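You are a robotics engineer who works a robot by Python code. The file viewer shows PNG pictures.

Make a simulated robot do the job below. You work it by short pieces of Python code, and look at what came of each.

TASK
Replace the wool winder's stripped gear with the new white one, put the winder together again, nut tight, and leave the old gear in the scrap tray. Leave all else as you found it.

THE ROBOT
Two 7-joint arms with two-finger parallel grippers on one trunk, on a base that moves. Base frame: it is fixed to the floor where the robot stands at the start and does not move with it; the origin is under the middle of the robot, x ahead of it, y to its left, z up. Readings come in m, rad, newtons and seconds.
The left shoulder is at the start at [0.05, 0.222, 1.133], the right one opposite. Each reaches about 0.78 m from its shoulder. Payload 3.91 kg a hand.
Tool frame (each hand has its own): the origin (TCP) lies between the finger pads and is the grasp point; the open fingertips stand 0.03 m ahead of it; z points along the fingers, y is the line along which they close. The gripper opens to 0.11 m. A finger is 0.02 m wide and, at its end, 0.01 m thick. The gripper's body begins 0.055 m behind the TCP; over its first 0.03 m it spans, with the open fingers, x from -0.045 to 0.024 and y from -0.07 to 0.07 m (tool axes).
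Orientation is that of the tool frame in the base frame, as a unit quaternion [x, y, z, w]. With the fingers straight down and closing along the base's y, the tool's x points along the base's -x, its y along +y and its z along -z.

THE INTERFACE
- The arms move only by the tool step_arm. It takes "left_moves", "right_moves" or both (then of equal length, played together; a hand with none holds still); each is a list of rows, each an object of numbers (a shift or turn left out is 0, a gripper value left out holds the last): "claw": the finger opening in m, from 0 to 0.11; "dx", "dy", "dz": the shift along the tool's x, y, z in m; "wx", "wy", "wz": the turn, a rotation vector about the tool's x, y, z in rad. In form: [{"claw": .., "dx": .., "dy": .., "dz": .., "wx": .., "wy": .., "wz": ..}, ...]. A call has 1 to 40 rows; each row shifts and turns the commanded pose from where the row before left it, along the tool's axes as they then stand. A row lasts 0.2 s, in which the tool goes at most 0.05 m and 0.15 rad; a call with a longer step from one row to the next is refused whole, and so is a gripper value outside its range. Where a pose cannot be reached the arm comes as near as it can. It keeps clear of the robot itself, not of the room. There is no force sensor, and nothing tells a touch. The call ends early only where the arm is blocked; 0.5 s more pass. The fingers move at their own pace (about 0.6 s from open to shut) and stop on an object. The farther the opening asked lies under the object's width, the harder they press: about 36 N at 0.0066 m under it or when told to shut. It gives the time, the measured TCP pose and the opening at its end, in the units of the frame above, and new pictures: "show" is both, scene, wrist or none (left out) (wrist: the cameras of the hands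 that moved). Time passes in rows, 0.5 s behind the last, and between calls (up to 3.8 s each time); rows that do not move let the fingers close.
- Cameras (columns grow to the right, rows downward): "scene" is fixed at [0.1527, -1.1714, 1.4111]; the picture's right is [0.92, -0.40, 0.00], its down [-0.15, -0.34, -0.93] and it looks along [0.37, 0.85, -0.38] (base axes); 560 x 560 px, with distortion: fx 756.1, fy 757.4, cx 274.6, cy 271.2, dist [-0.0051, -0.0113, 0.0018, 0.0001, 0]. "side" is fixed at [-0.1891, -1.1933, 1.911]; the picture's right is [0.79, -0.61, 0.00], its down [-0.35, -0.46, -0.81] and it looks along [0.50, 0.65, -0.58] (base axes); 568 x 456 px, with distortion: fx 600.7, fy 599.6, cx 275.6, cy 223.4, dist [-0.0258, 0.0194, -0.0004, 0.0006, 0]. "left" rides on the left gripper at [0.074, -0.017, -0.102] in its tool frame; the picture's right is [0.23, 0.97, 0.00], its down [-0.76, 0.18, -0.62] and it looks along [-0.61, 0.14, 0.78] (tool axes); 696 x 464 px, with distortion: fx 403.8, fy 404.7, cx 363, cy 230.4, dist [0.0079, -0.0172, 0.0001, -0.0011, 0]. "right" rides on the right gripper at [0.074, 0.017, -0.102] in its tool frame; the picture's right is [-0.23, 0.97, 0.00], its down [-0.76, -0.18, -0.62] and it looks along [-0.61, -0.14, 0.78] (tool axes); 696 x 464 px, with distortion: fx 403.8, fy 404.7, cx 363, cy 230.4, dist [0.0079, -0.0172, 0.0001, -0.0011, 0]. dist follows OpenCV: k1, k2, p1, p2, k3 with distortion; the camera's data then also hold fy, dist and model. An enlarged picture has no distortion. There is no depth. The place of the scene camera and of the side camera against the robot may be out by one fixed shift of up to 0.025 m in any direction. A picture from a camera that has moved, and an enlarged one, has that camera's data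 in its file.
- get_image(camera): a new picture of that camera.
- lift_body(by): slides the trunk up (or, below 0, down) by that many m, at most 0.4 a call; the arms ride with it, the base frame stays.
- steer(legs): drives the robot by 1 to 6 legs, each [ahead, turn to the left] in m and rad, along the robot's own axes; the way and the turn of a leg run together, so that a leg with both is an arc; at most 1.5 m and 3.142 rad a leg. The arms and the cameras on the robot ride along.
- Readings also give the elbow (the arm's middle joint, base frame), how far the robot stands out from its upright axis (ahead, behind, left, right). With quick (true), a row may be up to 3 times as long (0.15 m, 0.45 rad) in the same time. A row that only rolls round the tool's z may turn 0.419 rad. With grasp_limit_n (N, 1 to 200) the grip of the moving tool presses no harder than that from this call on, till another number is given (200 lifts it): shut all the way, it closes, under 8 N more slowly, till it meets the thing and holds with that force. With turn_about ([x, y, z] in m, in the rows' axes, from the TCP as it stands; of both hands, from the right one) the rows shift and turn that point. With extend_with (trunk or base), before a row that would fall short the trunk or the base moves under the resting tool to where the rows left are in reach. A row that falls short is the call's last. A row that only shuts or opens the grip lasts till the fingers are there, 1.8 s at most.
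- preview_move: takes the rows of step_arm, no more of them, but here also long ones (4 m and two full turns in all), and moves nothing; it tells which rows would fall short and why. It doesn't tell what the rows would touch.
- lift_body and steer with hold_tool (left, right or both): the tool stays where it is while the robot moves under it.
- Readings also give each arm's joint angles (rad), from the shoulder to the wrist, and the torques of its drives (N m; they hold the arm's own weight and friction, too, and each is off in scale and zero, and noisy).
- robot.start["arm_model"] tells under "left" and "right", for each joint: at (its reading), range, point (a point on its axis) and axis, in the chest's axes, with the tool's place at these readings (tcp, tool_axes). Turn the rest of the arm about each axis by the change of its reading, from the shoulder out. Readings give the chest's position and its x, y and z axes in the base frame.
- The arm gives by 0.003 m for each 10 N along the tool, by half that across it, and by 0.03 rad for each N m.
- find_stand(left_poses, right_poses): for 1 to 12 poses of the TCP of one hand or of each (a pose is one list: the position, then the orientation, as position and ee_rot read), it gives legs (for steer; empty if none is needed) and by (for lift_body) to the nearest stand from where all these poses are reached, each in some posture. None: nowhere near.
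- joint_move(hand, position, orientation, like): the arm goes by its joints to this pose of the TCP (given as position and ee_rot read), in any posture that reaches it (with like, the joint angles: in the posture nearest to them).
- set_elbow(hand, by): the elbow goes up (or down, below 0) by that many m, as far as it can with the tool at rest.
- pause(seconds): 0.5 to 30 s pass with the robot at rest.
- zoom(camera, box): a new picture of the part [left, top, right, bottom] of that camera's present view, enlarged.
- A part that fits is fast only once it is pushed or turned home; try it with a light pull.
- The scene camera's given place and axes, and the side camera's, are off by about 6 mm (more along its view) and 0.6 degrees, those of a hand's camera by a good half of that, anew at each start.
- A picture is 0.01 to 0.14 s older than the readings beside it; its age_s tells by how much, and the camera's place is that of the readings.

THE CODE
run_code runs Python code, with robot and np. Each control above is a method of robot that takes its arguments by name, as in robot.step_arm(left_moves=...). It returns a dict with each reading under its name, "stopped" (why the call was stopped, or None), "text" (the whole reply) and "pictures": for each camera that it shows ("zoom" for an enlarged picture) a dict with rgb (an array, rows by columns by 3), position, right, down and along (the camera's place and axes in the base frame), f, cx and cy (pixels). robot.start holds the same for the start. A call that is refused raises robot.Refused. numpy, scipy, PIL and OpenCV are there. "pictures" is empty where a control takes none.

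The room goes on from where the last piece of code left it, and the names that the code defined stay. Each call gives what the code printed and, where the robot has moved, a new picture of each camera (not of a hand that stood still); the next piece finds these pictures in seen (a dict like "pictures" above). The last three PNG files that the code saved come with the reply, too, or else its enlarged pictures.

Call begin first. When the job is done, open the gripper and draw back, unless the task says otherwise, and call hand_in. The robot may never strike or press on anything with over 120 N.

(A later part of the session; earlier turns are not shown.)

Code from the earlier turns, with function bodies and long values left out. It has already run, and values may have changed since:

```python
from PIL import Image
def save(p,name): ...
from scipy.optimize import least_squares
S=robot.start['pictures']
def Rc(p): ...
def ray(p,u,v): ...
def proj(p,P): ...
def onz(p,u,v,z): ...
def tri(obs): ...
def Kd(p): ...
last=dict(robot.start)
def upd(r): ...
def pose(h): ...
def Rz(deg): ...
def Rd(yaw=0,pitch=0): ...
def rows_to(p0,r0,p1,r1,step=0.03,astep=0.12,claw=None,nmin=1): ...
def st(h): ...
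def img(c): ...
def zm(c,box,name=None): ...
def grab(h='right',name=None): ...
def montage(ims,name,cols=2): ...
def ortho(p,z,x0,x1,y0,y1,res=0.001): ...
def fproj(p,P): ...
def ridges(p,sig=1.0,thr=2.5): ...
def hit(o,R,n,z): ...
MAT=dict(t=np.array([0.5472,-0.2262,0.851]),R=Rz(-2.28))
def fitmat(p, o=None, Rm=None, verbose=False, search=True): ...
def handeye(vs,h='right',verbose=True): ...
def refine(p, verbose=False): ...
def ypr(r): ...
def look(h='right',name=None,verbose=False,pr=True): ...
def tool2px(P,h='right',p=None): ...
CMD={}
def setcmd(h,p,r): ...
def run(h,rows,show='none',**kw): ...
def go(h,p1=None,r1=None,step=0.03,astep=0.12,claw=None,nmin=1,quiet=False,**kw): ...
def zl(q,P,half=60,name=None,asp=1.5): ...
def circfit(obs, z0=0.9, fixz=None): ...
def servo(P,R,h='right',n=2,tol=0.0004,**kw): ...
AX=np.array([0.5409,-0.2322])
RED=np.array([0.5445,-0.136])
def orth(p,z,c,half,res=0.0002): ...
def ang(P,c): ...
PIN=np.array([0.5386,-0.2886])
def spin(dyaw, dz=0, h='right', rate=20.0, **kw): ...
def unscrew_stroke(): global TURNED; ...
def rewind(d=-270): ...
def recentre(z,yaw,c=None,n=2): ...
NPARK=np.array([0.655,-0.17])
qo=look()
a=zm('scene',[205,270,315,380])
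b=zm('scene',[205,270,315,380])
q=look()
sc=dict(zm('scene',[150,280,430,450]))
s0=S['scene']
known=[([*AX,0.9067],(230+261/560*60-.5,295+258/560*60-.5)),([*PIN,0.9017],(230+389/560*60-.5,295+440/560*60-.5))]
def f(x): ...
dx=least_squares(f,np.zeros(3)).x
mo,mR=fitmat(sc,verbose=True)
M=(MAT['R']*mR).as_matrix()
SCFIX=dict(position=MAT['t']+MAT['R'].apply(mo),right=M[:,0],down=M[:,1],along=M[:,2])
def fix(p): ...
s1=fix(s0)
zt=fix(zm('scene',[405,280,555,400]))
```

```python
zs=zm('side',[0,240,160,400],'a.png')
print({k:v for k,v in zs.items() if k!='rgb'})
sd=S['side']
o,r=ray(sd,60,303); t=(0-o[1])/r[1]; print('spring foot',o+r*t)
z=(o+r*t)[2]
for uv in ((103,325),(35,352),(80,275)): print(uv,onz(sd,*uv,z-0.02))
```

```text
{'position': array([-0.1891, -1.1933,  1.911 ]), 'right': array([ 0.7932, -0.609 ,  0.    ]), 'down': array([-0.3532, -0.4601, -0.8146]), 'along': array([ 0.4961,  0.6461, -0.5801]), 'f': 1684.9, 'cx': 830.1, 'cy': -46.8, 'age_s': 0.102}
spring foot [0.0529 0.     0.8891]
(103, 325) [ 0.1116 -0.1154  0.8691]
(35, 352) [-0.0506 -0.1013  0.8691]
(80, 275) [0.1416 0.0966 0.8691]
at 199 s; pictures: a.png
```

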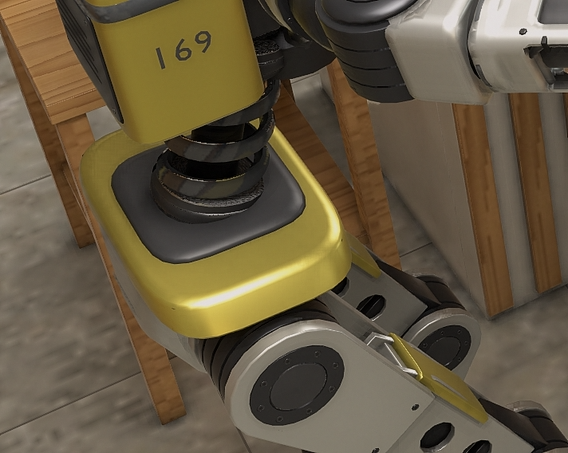

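```python
r=upd(robot.set_elbow(hand='right',by=0.05)); print(last['right_elbow'])
r=upd(robot.steer(legs=[[0.09,0],[0,0.35]])); print(r['text'])
setcmd('right',*pose('right')); setcmd('left',*pose('left'))
TRAY=np.array([0.852,-0.337])
p0,r0=CMD['right']
rows=rows_to(p0,r0,[*TRAY,1.05],Rd(-270),0.05)+rows_to(np.array([*TRAY,1.05]),Rd(-270),[*TRAY,0.90],Rd(-270),0.05)
print(robot.preview_move(right_moves=rows)['text'])
```

```text
[0.3336, -0.4425, 1.2234]
clock: 202.7
left_position: [0.4377, 0.2806, 1.1692]
left_ee_rot: [-0.174, 0.985, -0.001, -0.001]
left_finger_gap: 0.1099
left_joint angles: [2.203, 0.833, -1.506, 1.946, -0.956, 1.885, -1.913]
left_joint torques: [8.38, -2.36, 4.01, -2.72, 0.15, -0.01, 0.04]
left_elbow: [0.2517, 0.4796, 1.2586]
right_position: [0.6864, -0.0774, 1.0702]
right_ee_rot: [0.817, -0.576, 0.0, -0.001]
right_finger_gap: 0.0273
right_joint angles: [2.046, 0.883, -1.782, 1.728, -1.255, 1.681, 2.405]
right_joint torques: [11.11, -3.31, 4.93, -2.0, 0.0, 0.0, -0.04]
right_elbow: [0.5604, -0.3325, 1.2217]
trunk travel left (down, up): [-0.374, 0.109]
robot x, y, heading: [0.1877, 0.0023, 0.345]
stands out: [0.497, 0.293, 0.49, 0.507]
chest position: [0.1896, 0.0013, 1.1315]
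chest axes: [[0.9402, 0.3407, -0.0001], [-0.3407, 0.9402, -0.0001], [0.0, 0.0002, 1.0]]
every row is in reach
at 203 s; pictures: scene, right, left, side
```

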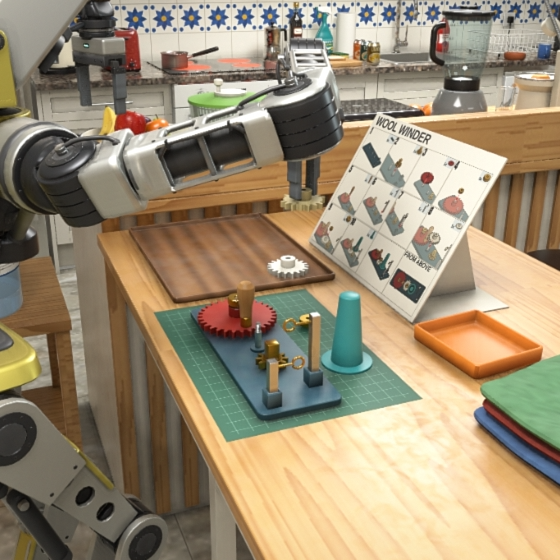

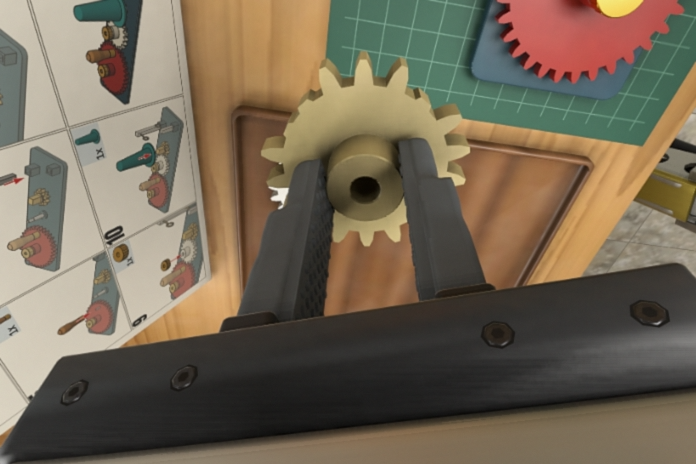

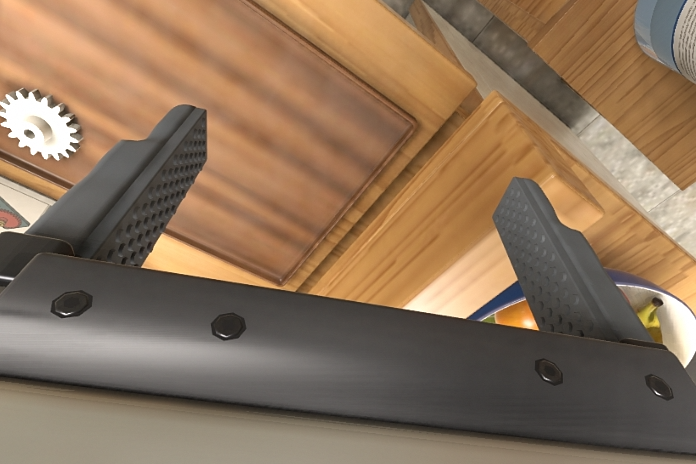

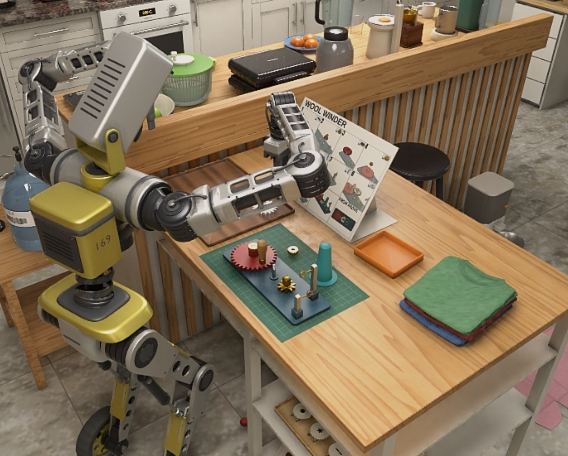

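```python
go('right',[0.72,-0.337,1.06],Rd(-270),step=0.02,quiet=True)
q=look()
go('right',[*TRAY,1.04],step=0.02,quiet=True)
go('right',[*TRAY,0.93],step=0.012); 
zm('scene',[405,260,555,400],'a.png')
```

```text
true [ 0.7198 -0.3372  1.0603] [90.3   0.14  0.11]  read [ 0.7208 -0.3379  1.0597] [90.32  0.4   0.08]
right t 210.2 p [ 0.8511 -0.3362  0.9308] ypr [90.32  0.4   0.08] gap 0.0273 q [ 1.63  0.98 -1.78  0.76 -1.43  1.48  1.69] tau [11.71, -2.06, 3.42, -1.47, 0.0, -0.03, -0.09] stop None
at 210 s; pictures: scene, right, side, a.png
```

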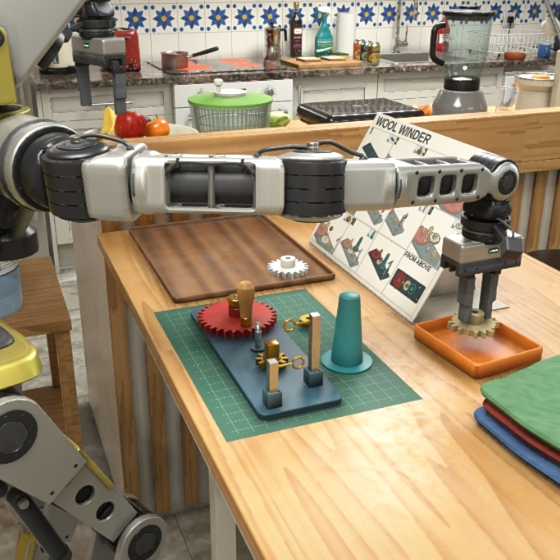

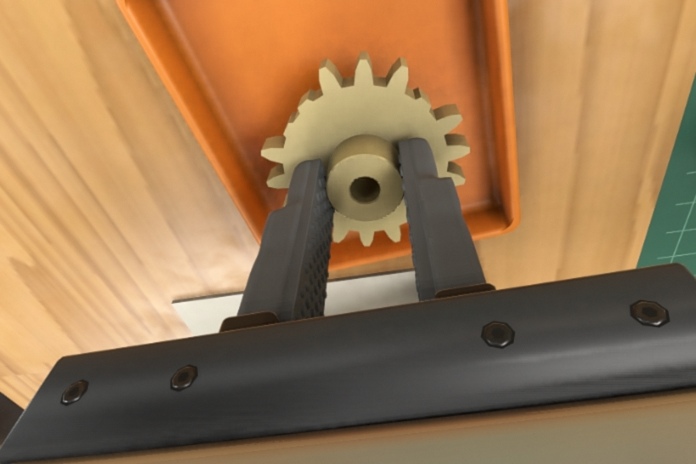

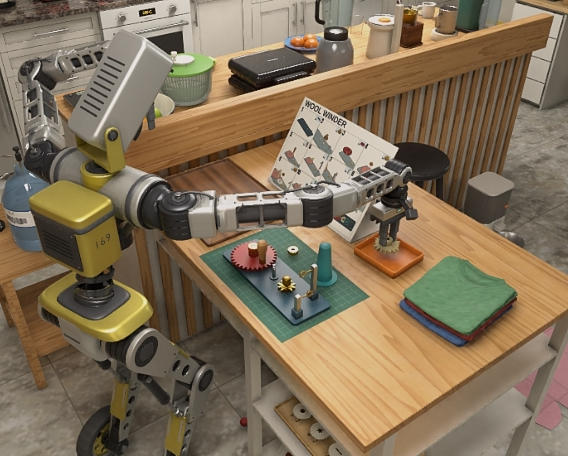

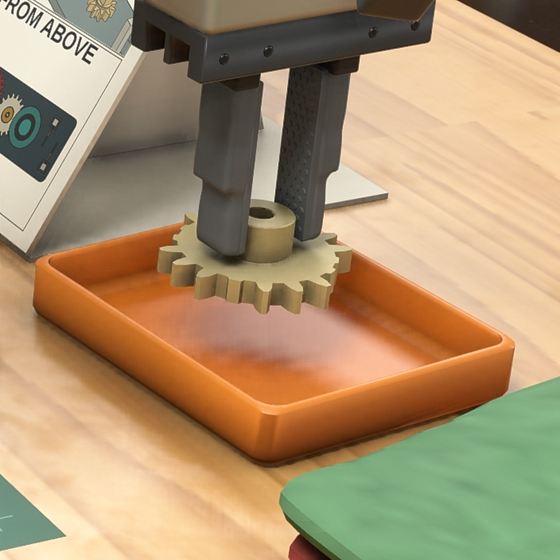

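```python
TRAY=np.array([0.856,-0.339])
go('right',[*TRAY,0.903],step=0.006)
for z in (0.900,0.898,0.896,0.894,0.892):
    go('right',[*TRAY,z],step=0.002)
    if last['right_position'][2]-z>0.002: break
a=zm('scene',[405,260,555,400])
run('right',[dict(claw=0.045)]); run('right',[{}])
go('right',[*TRAY,0.94],step=0.008,quiet=True)
go('right',[*TRAY,1.03],step=0.02)
b=zm('scene',[405,260,555,400]); montage([a['rgb'],b['rgb']],'a.png')
```

```text
right t 211.7 p [ 0.8568 -0.3387  0.9036] ypr [90.32  0.4   0.08] gap 0.0273 q [ 1.56  0.94 -1.78  0.68 -1.41  1.44  1.64] tau [12.54, -0.33, 2.85, -0.95, -0.06, -0.02, -0.02] stop None
right t 212.5 p [ 0.8575 -0.337   0.9009] ypr [90.32  0.4   0.08] gap 0.0273 q [ 1.56  0.93 -1.78  0.67 -1.41  1.43  1.64] tau [11.65, -1.14, 2.95, -1.63, -0.01, -0.12, -0.08] stop None
right t 213.1 p [ 0.8569 -0.3391  0.8999] ypr [90.32  0.4   0.08] gap 0.0273 q [ 1.55  0.93 -1.78  0.67 -1.41  1.43  1.64] tau [11.95, -0.41, 2.99, -0.95, -0.02, -0.11, -0.02] stop None
right t 213.6 p [ 0.8569 -0.3389  0.8997] ypr [90.32  0.24 -0.08] gap 0.0273 q [ 1.55  0.93 -1.78  0.67 -1.41  1.42  1.64] tau [9.76, -1.15, 2.52, -1.52, 0.07, -0.23, -0.1] stop None
right t 217.7 p [ 0.8563 -0.3383  1.0315] ypr [90.32  0.16 -0.16] gap 0.0452 q [ 1.86  0.9  -1.85  0.62 -1.43  1.68  1.62] tau [11.71, -3.45, 2.52, -1.03, -0.01, -0.05, -0.06] stop None
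at 218 s; pictures: scene, right, side, a.png
```

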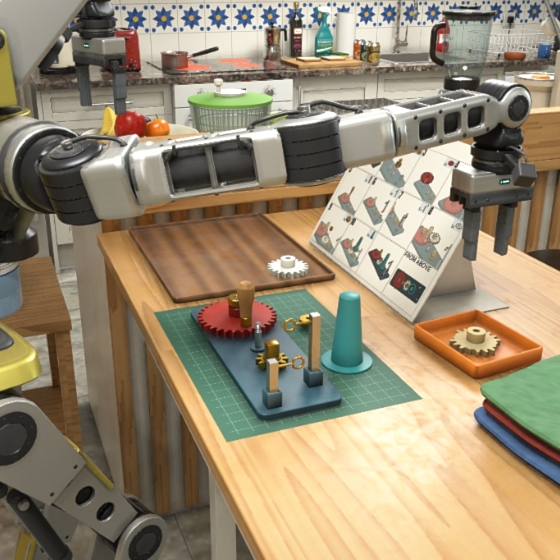

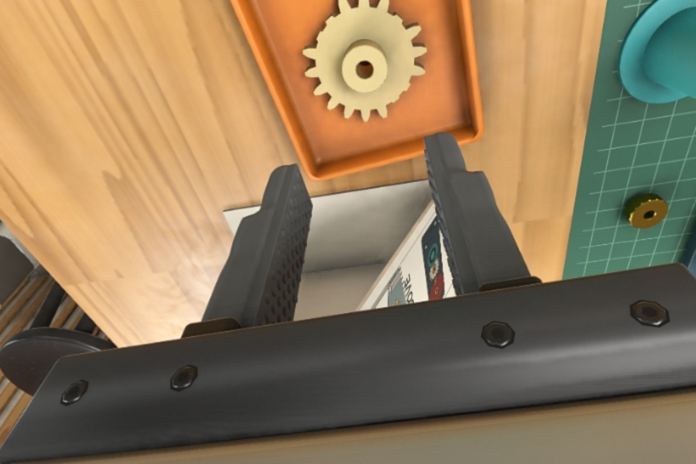

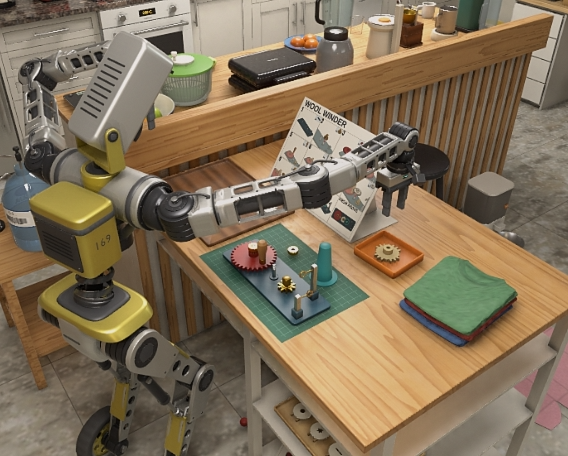

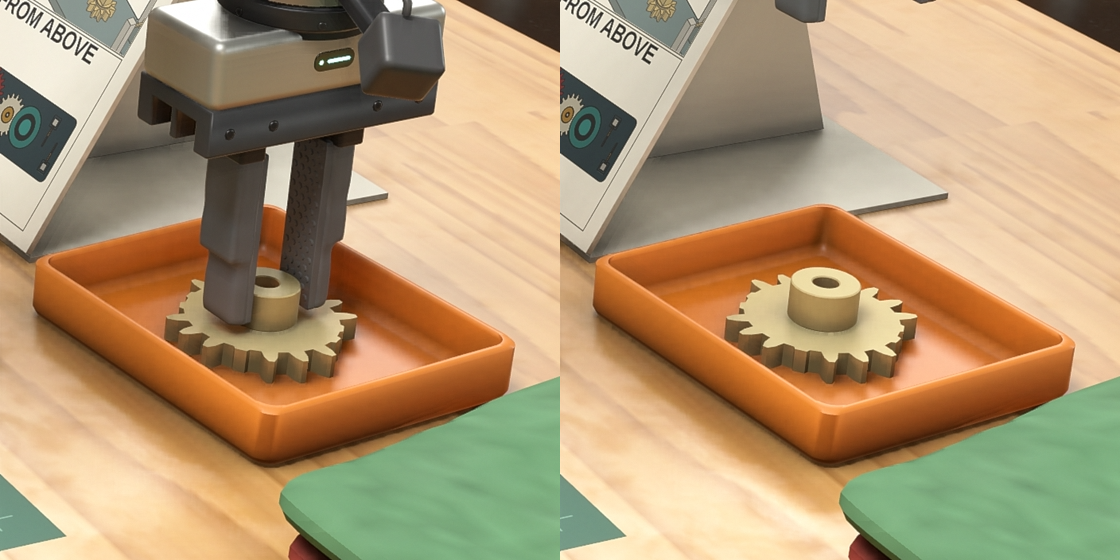

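```python
go('right',[0.70,-0.33,1.05],step=0.025,quiet=True)
spin(180)
go('right',[0.69,-0.15,1.05],Rd(-90),step=0.025,quiet=True)
q=look(); ZN2=zl(q,[*NPARK,0.86],45); QN2=q
go('right',[0.69,0.10,1.03],Rd(-90),step=0.025)
QW1=look(verbose=True); ZW1=zl(QW1,[0.705,0.03,0.875],60,'a.png')
zw=fix(zm('scene',[255,235,320,300],'b.png'))
```

```text
true [ 0.6899 -0.1487  1.05  ] [-89.7   -0.13   0.09]  read [ 0.6896 -0.1488  1.0489] [-89.76  -0.08  -0.08]
right t 226.5 p [0.6894 0.1002 1.0282] ypr [-89.76  -0.08  -0.08] gap 0.0452 q [ 1.76  0.35 -1.59  1.34 -1.41  1.66 -0.23] tau [13.88, -0.44, 4.91, -0.93, -0.06, -0.17, -0.01] stop None
879 med px 0.081 [ 0.0012  0.0012 -0.0005 -0.0029  0.0027 -0.0006]
true [0.6893 0.1006 1.0283] [-89.71  -0.18   0.03]  read [0.6894 0.1002 1.0282] [-89.76  -0.08  -0.08]
at 226 s; pictures: scene, right, side, a.png, b.png
```

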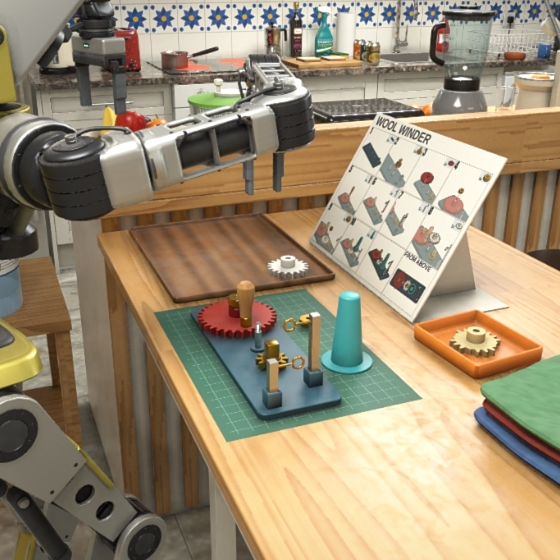

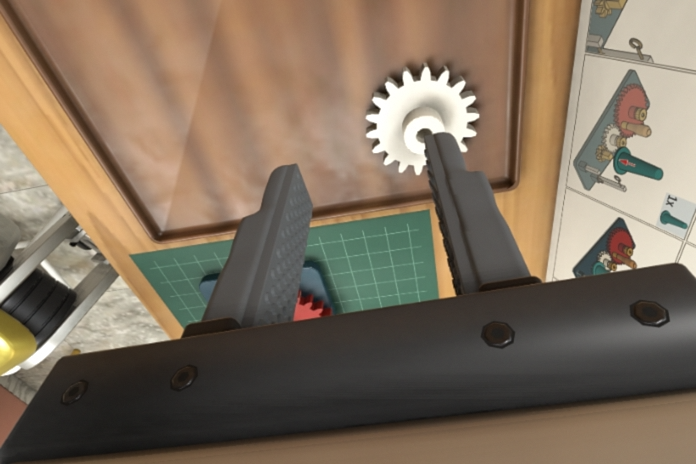

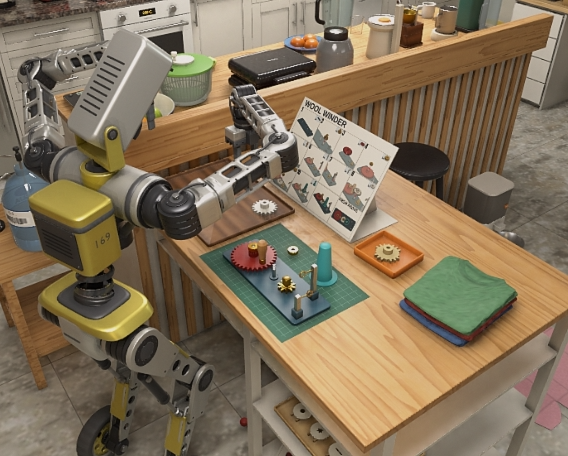

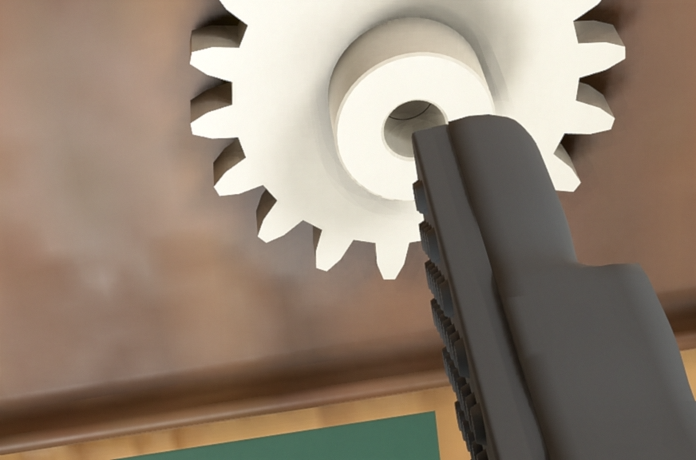

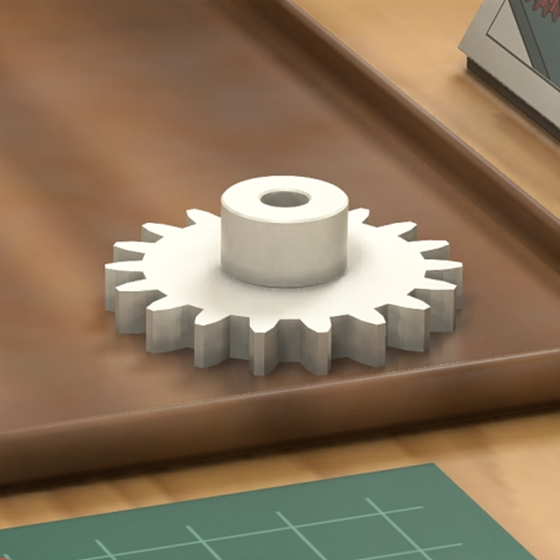

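```python
W,e=tri([(ZW1,415,128.5),(zw,285.5,199)]); print(W,e)
setcmd('right',QW1['TP'],QW1['TR'])
go('right',[W[0],W[1],0.97],Rd(-90),step=0.02,claw=0.07)
QW2=look(verbose=True); ZW2=zl(QW2,[W[0],W[1],W[2]-0.012],85,'a.png')
Image.fromarray(orth(ZW2,W[2]-0.015,W[:2],0.05,0.00015)).save('b.png')
```

```text
[0.7196 0.0504 0.8796] [0.0001 0.0001]
right t 227.8 p [0.7204 0.0489 0.9711] ypr [-90.32   0.     0.  ] gap 0.0701 q [ 1.66  0.5  -1.65  1.4  -1.48  1.55 -0.32] tau [13.47, -0.81, 5.02, -0.56, -0.03, -0.13, -0.07] stop None
1019 med px 0.083 [ 0.0018  0.0003  0.0001 -0.0005  0.0032 -0.0028]
true [0.7201 0.0484 0.9708] [-90.24  -0.04  -0.03]  read [0.7204 0.0489 0.9711] [-90.32   0.     0.  ]
at 228 s; pictures: scene, right, side, a.png, b.png
```

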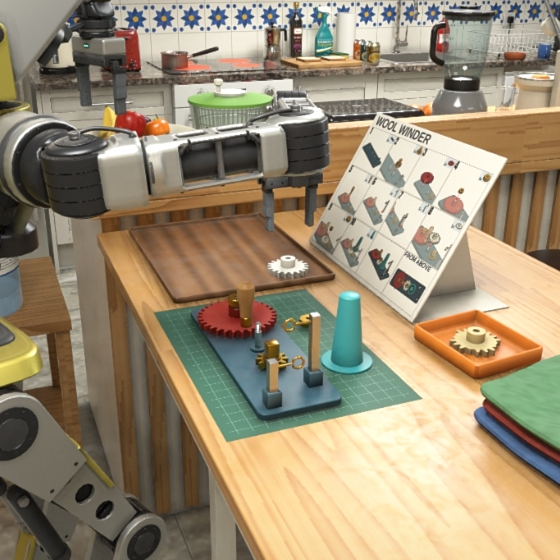

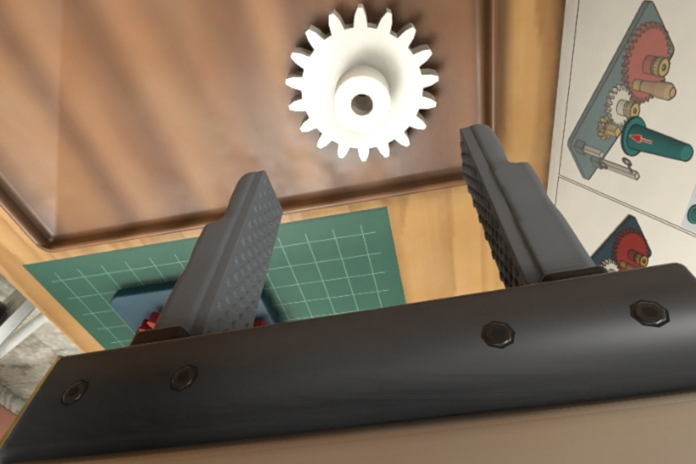

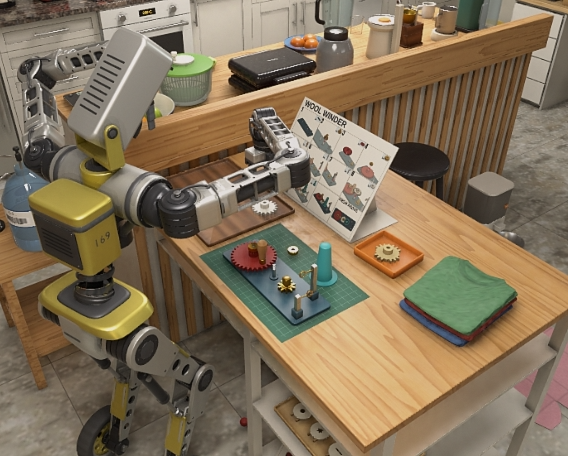

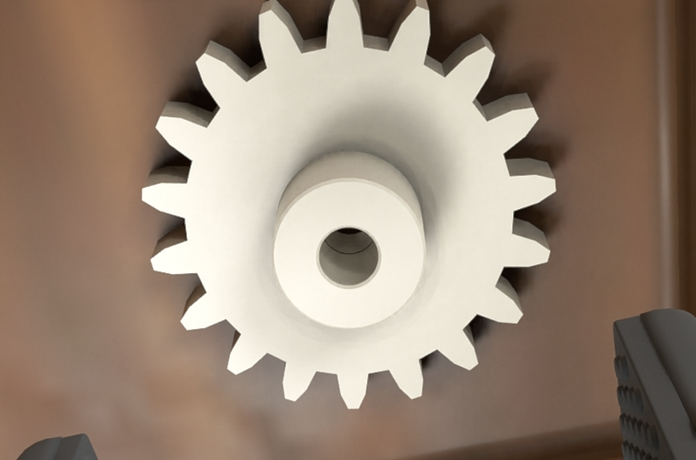

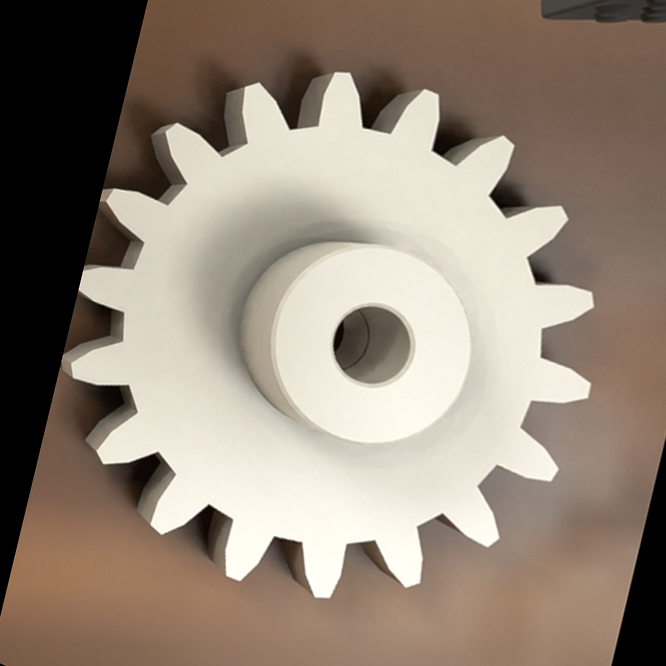

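```python
WC=np.array([0.7194,0.0504])
setcmd('right',QW2['TP'],QW2['TR'])
go('right',[*WC,0.925],Rd(-90),step=0.012,claw=0.04,quiet=True); q=look(verbose=True)
setcmd('right',q['TP'],q['TR'])
go('right',[*WC,0.8985],Rd(-90),step=0.005,quiet=True); q=look(verbose=True); st('right')
a=zl(q,[*WC,0.872],105,'a.png'); zm('scene',[245,215,330,300],'b.png')
print('bore seen at',onz(a,348,300,0.8796))
```

```text
577 med px 0.079 [ 0.0001 -0.0005 -0.0009 -0.0005  0.002  -0.0005]
true [0.7188 0.0509 0.9252] [-89.86  -0.01   0.01]  read [0.7186 0.0517 0.9258] [-90.   0.   0.]
167 med px 0.052 [ 0.004   0.0028  0.0016 -0.      0.0025 -0.0003]
true [0.72   0.0503 0.8982] [-89.84  -0.02   0.02]  read [0.7204 0.0504 0.8971] [-90.   0.   0.]
right t 230.7 p [0.7204 0.0504 0.8971] ypr [-90.   0.   0.] gap 0.0396 q [ 1.55  0.49 -1.69  1.38 -1.56  1.44 -0.33] tau [13.46, -1.27, 4.89, -0.36, -0.07, -0.13, -0.01] stop None
bore seen at [0.7172 0.042  0.8796]
at 231 s; pictures: scene, right, side, a.png, b.png
```

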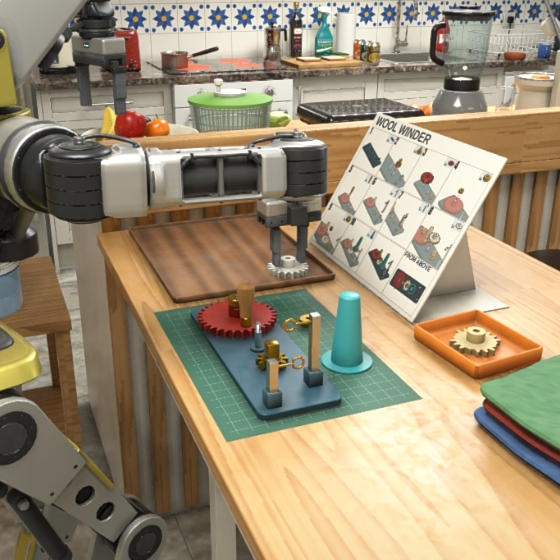

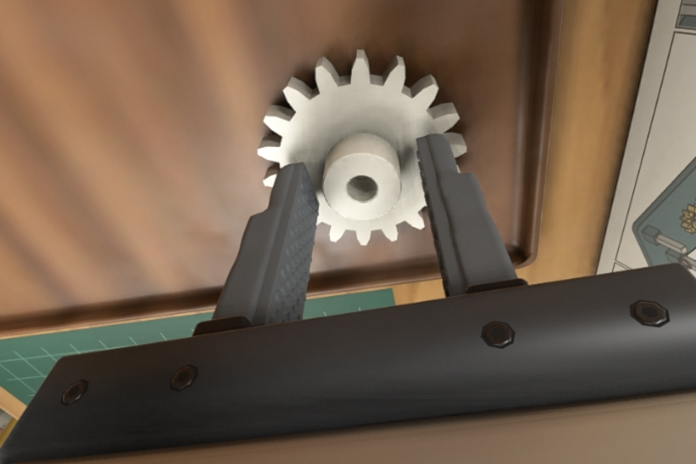

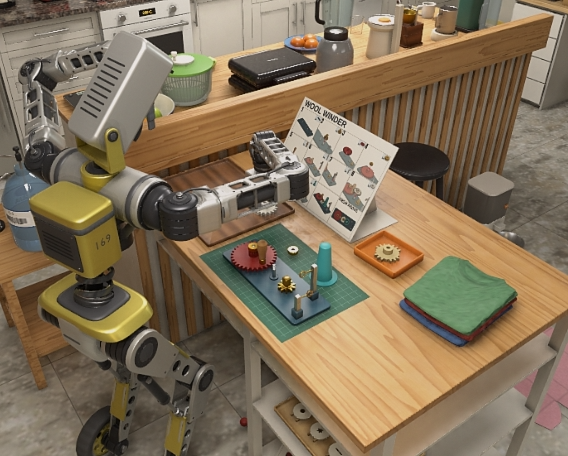

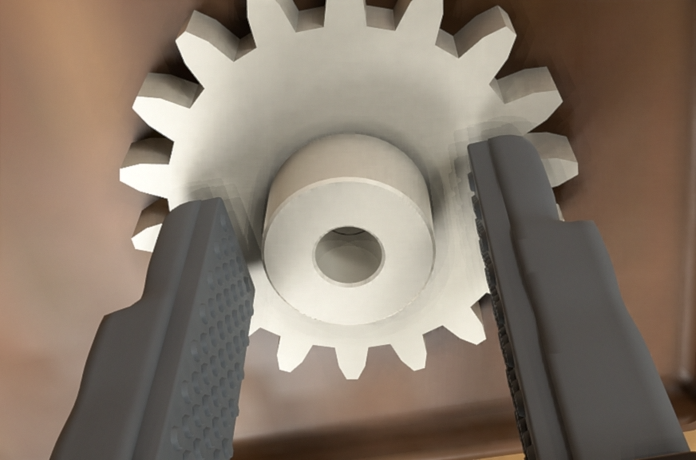

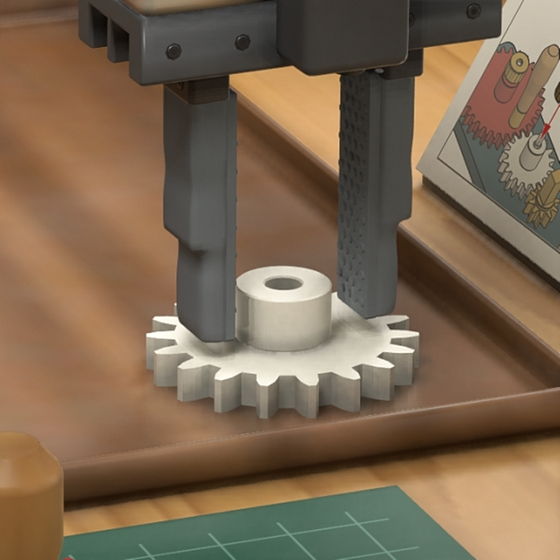

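```python
print('bore seen at',onz(a,349,256,0.8796))
run('right',[dict(claw=0.0)],grasp_limit_n=30); run('right',[{}]); st('right')
go('right',[*WC,0.92],step=0.004,quiet=True)
go('right',[0.69,0.0,1.07],step=0.015); q=look()
r=upd(robot.steer(legs=[[0,-0.345],[-0.09,0]])); print(last['robot x, y, heading'],r['stopped'])
setcmd('right',*pose('right')); setcmd('left',*pose('left')); st('right'); print(last['right_elbow'])
```

```text
bore seen at [0.7194 0.0504 0.8796]
right t 231.7 p [0.7205 0.0505 0.8969] ypr [-89.84   0.     0.  ] gap 0.0271 q [ 1.55  0.48 -1.69  1.38 -1.56  1.44 -0.33] tau [13.67, -0.98, 4.96, -0.35, 0.04, -0.09, -0.06] stop None
right t 236.0 p [ 0.6903 -0.0005  1.0683] ypr [-90.   0.   0.] gap 0.0271 q [ 1.85  0.65 -1.56  1.57 -1.35  1.75 -0.28] tau [12.14, -2.02, 5.1, -1.71, -0.02, -0.02, -0.05] stop None
true [ 0.6897 -0.0009  1.0695] [-89.9    0.11   0.13]  read [ 0.6903 -0.0005  1.0683] [-90.   0.   0.]
[0.1001, 0.0022, 0.005] None
right t 238.6 p [ 0.5719 -0.169   1.0682] ypr [-109.7     0.07   -0.09] gap 0.0271 q [ 1.85  0.66 -1.56  1.58 -1.35  1.75 -0.28] tau [12.16, -1.33, 5.12, -1.71, 0.05, -0.04, -0.07] stop None
[0.3911, -0.385, 1.2016]
at 239 s; pictures: scene, right, left, side
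```

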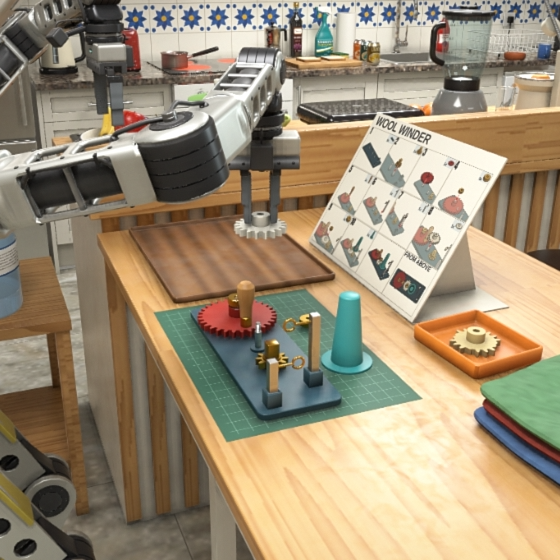

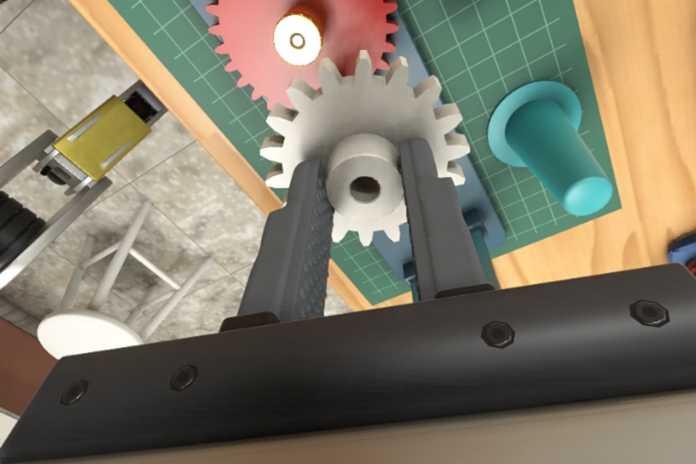

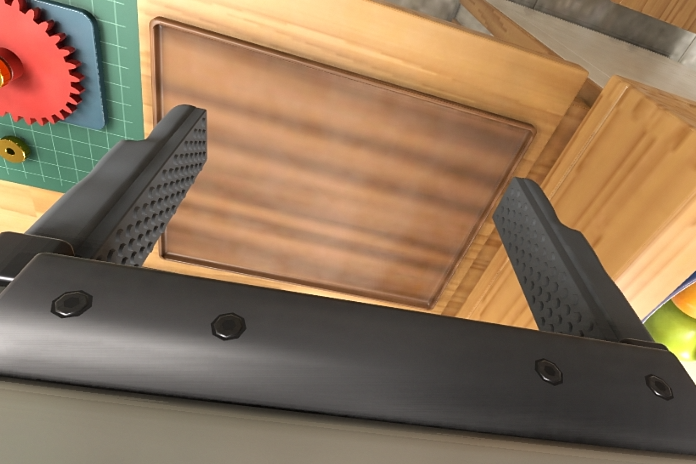

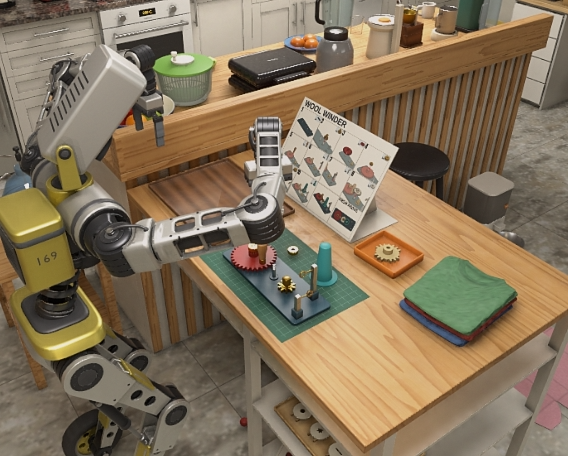

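```python
go('right',[0.60,-0.22,1.05],Rd(-110),step=0.02,quiet=True)
spin(-160,rate=12)
go('right',[0.635,-0.25,1.03],Rd(-270),step=0.02,quiet=True)
Q5=look(); Z5=zl(Q5,[*AX,0.88],90,'a.png')
ZH=zl(Q5,Q5['TP']+[0,0,-0.028],115,'b.png')
zs=fix(zm('scene',[205,270,315,380],'c.png'))
print(fproj(zs,np.array([[*AX,0.9067],[*PIN,0.9017]])), fproj(Z5,np.array([[*AX,0.9067],[*PIN,0.9017]])))
```

```text
true [ 0.6344 -0.2501  1.0309] [89.95 -0.16 -0.08]  read [ 0.6342 -0.2487  1.0324] [89.84 -0.16 -0.32]
[[269.1258 265.3109]
 [339.2328 365.266 ]] [[ 383.5705  200.5365]
 [ 397.2583 -109.9307]]
at 244 s; pictures: scene, right, side, a.png, b.png, c.png
```

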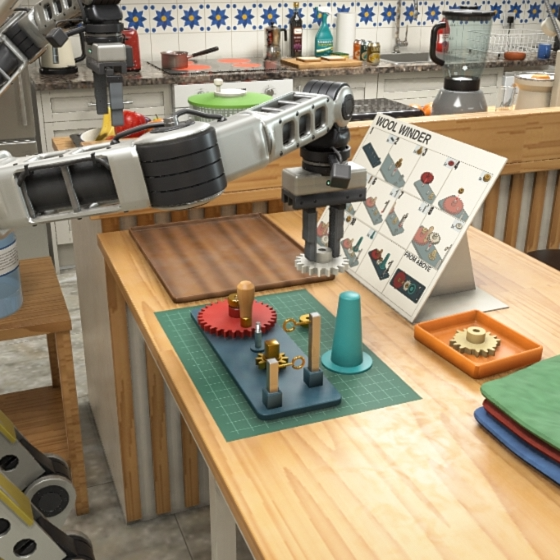

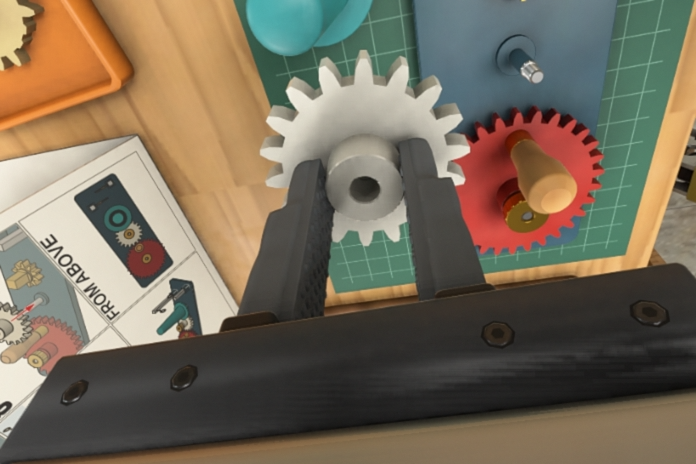

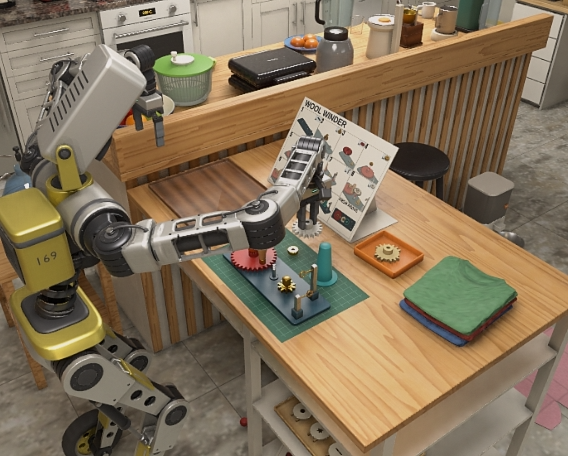

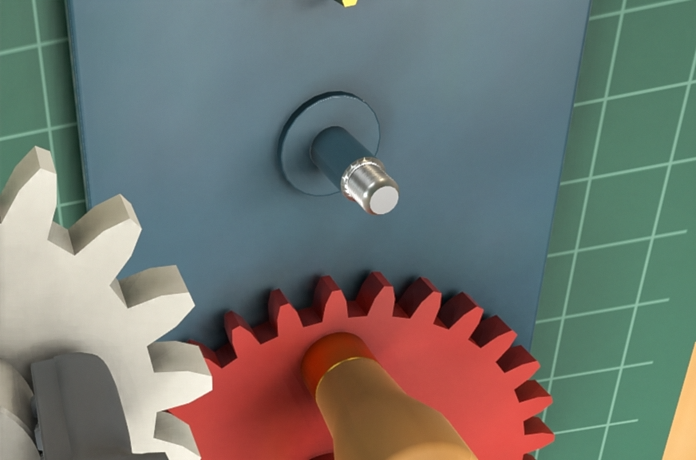

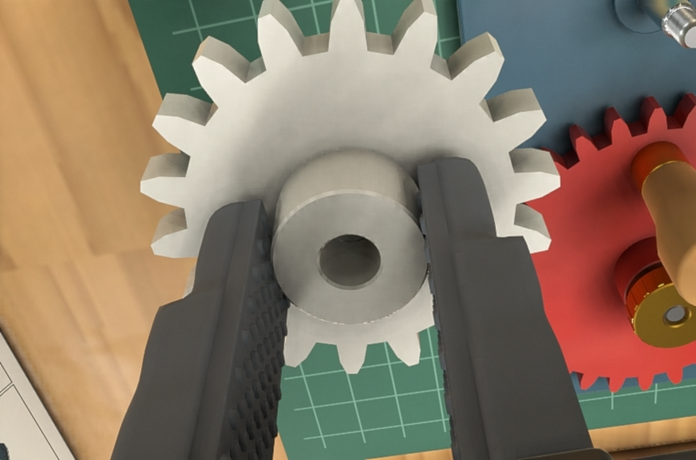

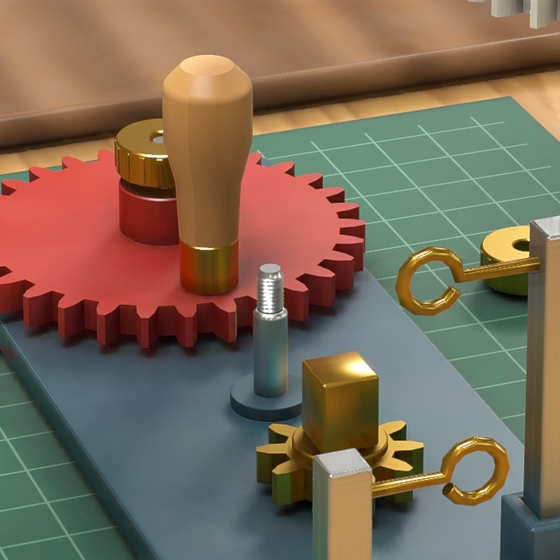

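```python
print('red teeth',[ang(onz(Z5,u,v,0.877),RED) for u,v in ((283,304),(334,291),(385,286),(435,292))])
zt_=Q5['TP'][2]-0.0186
b=onz(ZH,349.5,262,zt_); boff=Q5['TR'].inv().apply(b-Q5['TP']); print('bore in tool',boff)
tips=[onz(ZH,u,v,zt_-0.015) for u,v in ((141,187),(560,182),(352,373),(155,124),(545,119),(196,69),(501,63),(152,249),(550,245))]
c=least_squares(lambda c:[np.linalg.norm(t[:2]-c[:2])-c[2] for t in tips],[b[0],b[1],0.04]).x; print(c,c[:2]-Q5['TP'][:2],b[:2]-Q5['TP'][:2])
print([ang(t,c[:2]) for t in tips])
setcmd('right',Q5['TP'],Q5['TR'])
go('right',[AX[0],AX[1]-0.008,1.03],Rd(-270),step=0.02,quiet=True)
go('right',[AX[0],AX[1]-0.008,0.968],step=0.008,quiet=True)
go('right',[*AX,0.956],step=0.003,quiet=True)
q=recentre(0.956,-270)
zm('scene',[215,280,305,370],'a.png')
```

```text
red teeth [(-79.8, 0.0633), (-91.6, 0.063), (-103.4, 0.063), (-115.7, 0.0629)]
bore in tool [-0.0006  0.0001  0.0186]
[ 0.6342 -0.2495  0.0393] [-0.0002  0.0006] [-0.      0.0006]
[(-23.0, 0.0395), (178.1, 0.0395), (77.4, 0.039), (-42.1, 0.0394), (-162.9, 0.0395), (-61.1, 0.0389), (-143.4, 0.0391), (-3.3, 0.0396), (158.2, 0.0394)]
centred [ 0.5408 -0.2322  0.9557] [90.03 -0.02 -0.23]
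at 249 s; pictures: scene, right, side, a.png
```

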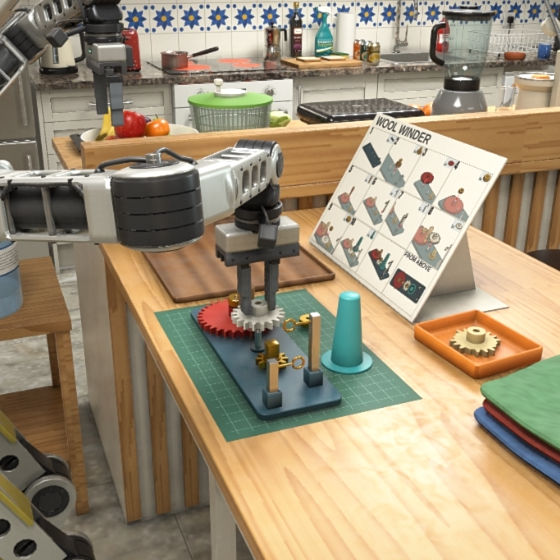

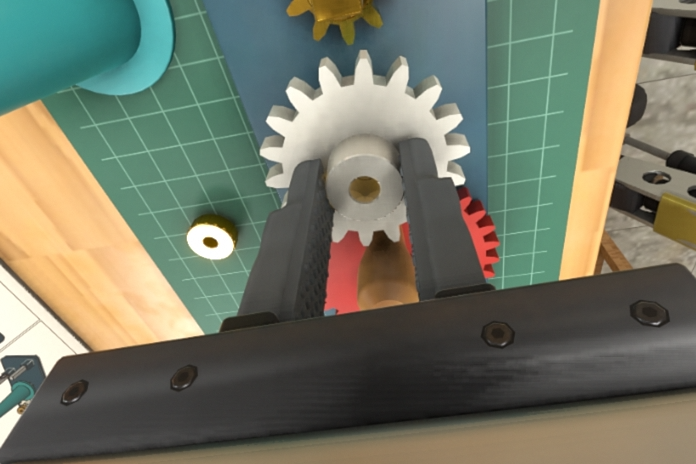

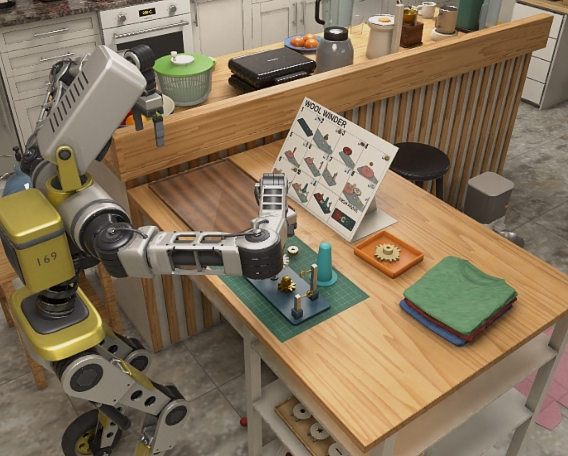

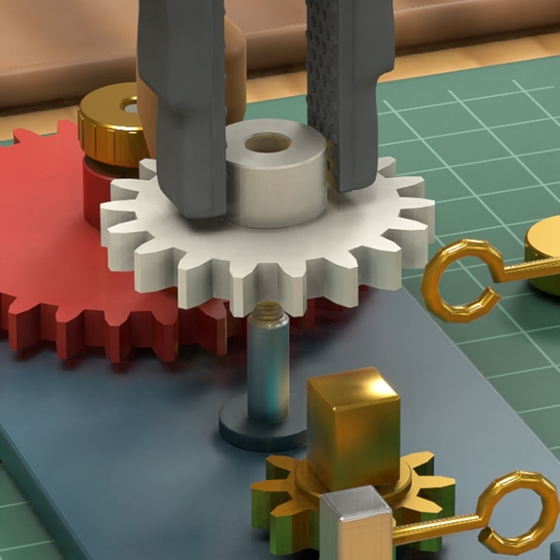

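```python
def descend(c,zs,R=None,step=0.002,tol=0.0017):
    for z in zs:
        go('right',[*c,z],R,step=step,quiet=True); q=look(pr=False)
        print(round(z,4),'true',q['TP'],ypr(q['TR']),'dz mm',round((q['TP'][2]-z)*1000,1),last['right_joint torques'],last['right_finger_gap'])
        if q['TP'][2]-z>tol: print('CONTACT'); return q,False
    return q,True
GC=AX+[0,-0.0005]
setcmd('right',q['TP'],q['TR'])
q,ok=descend(GC,[0.951,0.947,0.942,0.937,0.933,0.928,0.923],Rd(-270))
zm('scene',[215,280,305,370],'a.png'); zl(q,[*AX,0.885],115,'b.png')
```

```text
0.951 true [ 0.541  -0.2325  0.9509] [90.01 -0.05 -0.4 ] dz mm -0.1 [10.64, -2.05, 5.06, -1.04, -0.04, -0.07, -0.07] 0.0271
0.947 true [ 0.5411 -0.2326  0.9478] [90.01 -0.06 -0.38] dz mm 0.8 [10.56, -1.82, 4.97, -0.95, -0.04, -0.07, -0.06] 0.0271
0.942 true [ 0.5411 -0.2327  0.9417] [90.   -0.08 -0.36] dz mm -0.3 [10.64, -2.23, 5.16, -0.71, -0.05, -0.08, -0.03] 0.0271
0.937 true [ 0.5411 -0.2326  0.9371] [90.   -0.06 -0.38] dz mm 0.1 [10.39, -1.78, 5.08, -0.82, -0.08, -0.11, -0.06] 0.0271
0.933 true [ 0.541  -0.2326  0.9333] [90.02 -0.08 -0.36] dz mm 0.3 [11.36, -1.24, 4.43, -1.4, -0.24, 0.41, 0.0] 0.0271
0.928 true [ 0.5411 -0.2325  0.9286] [90.01  0.11 -0.1 ] dz mm 0.6 [10.57, -1.2, 4.87, -0.66, -0.24, 0.11, 0.0] 0.0271
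0.923 true [ 0.5413 -0.2324  0.9228] [90.01  0.16 -0.09] dz mm -0.2 [10.8, -1.89, 5.11, -0.71, -0.09, -0.04, -0.04] 0.0271
at 256 s; pictures: scene, right, side, a.png, b.png
```

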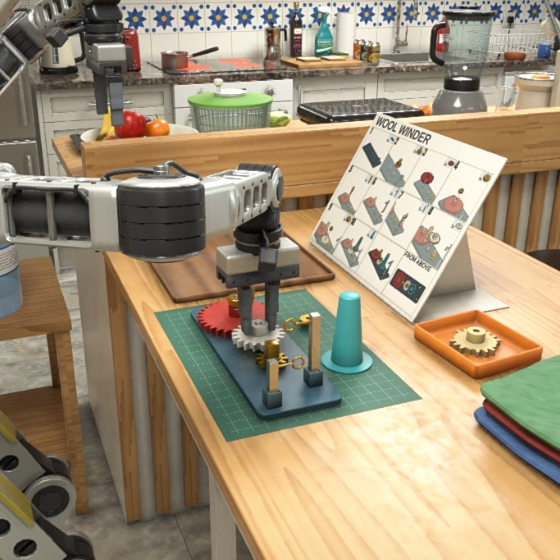

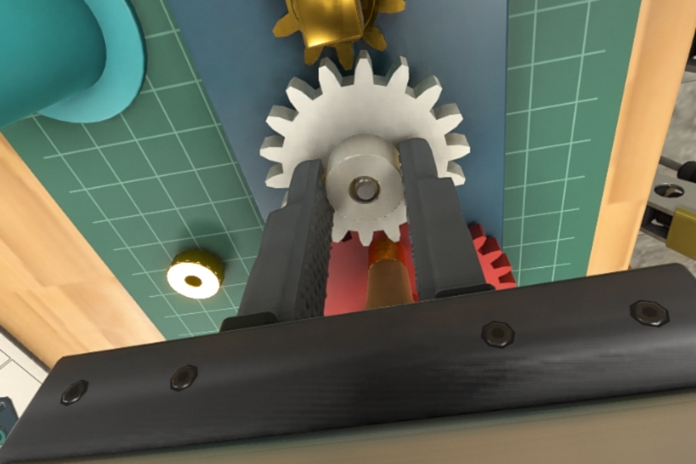

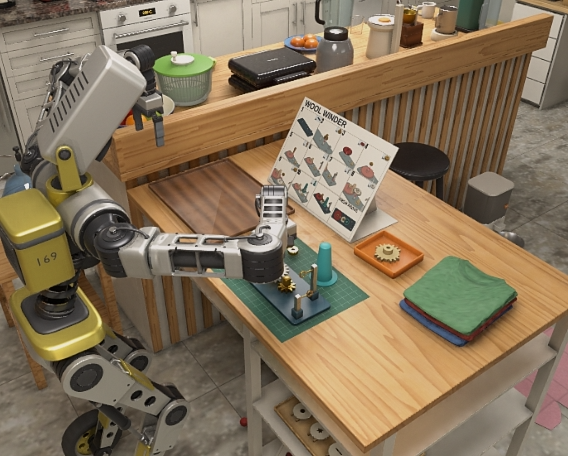

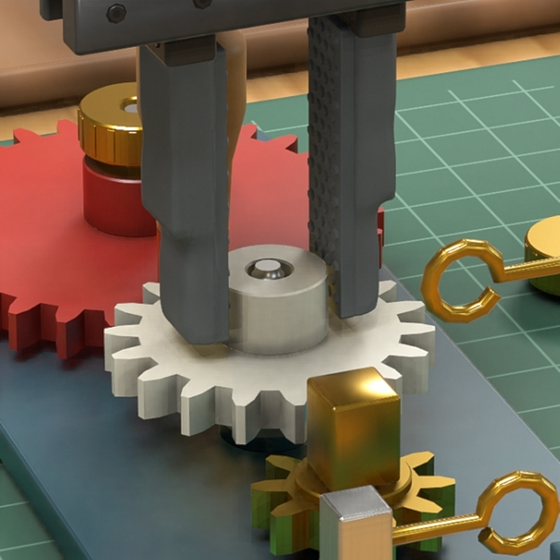

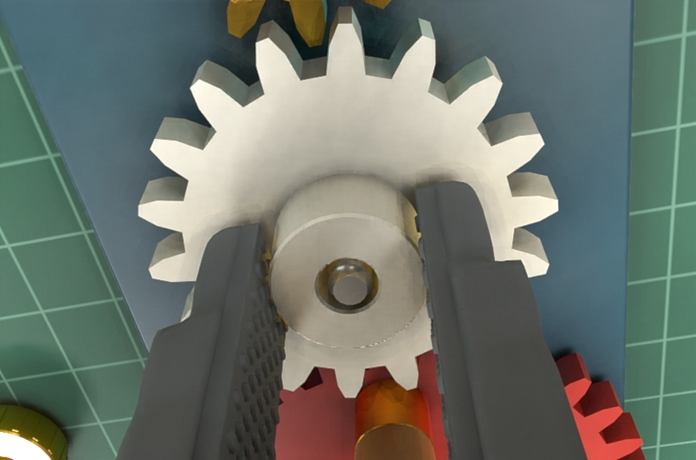

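```python
q,ok=descend(GC,[0.920,0.918,0.915,0.912,0.910,0.908],Rd(-270))
zm('scene',[215,280,305,370],'a.png'); zl(q,[*AX,0.885],115,'b.png')
```

```text
0.92 true [ 0.5413 -0.2324  0.9204] [90.06  0.05 -0.09] dz mm 0.4 [10.94, -1.47, 4.95, -1.59, -0.34, 0.09, -0.08] 0.0271
0.918 true [ 0.5409 -0.2326  0.9191] [90.05  0.   -0.17] dz mm 1.1 [10.29, -0.72, 4.58, -2.1, -0.71, 0.37, -0.08] 0.0271
0.915 true [ 0.541  -0.2326  0.9159] [90.07  0.02 -0.17] dz mm 0.9 [10.24, -0.15, 4.36, -1.38, -0.51, 0.36, -0.06] 0.0271
0.912 true [ 0.541  -0.2326  0.9125] [90.07  0.02 -0.15] dz mm 0.5 [10.44, -0.5, 4.32, -1.46, -0.5, 0.39, -0.03] 0.0271
0.91 true [ 0.541  -0.2325  0.9104] [90.08  0.04 -0.11] dz mm 0.4 [10.42, -0.1, 4.38, -1.07, -0.53, 0.4, -0.01] 0.0271
0.908 true [ 0.541  -0.2325  0.9098] [90.01  0.11 -0.12] dz mm 1.8 [8.59, -1.81, 3.72, -1.15, -0.34, -0.07, -0.1] 0.0271
CONTACT
at 260 s; pictures: scene, right, side, a.png, b.png
```

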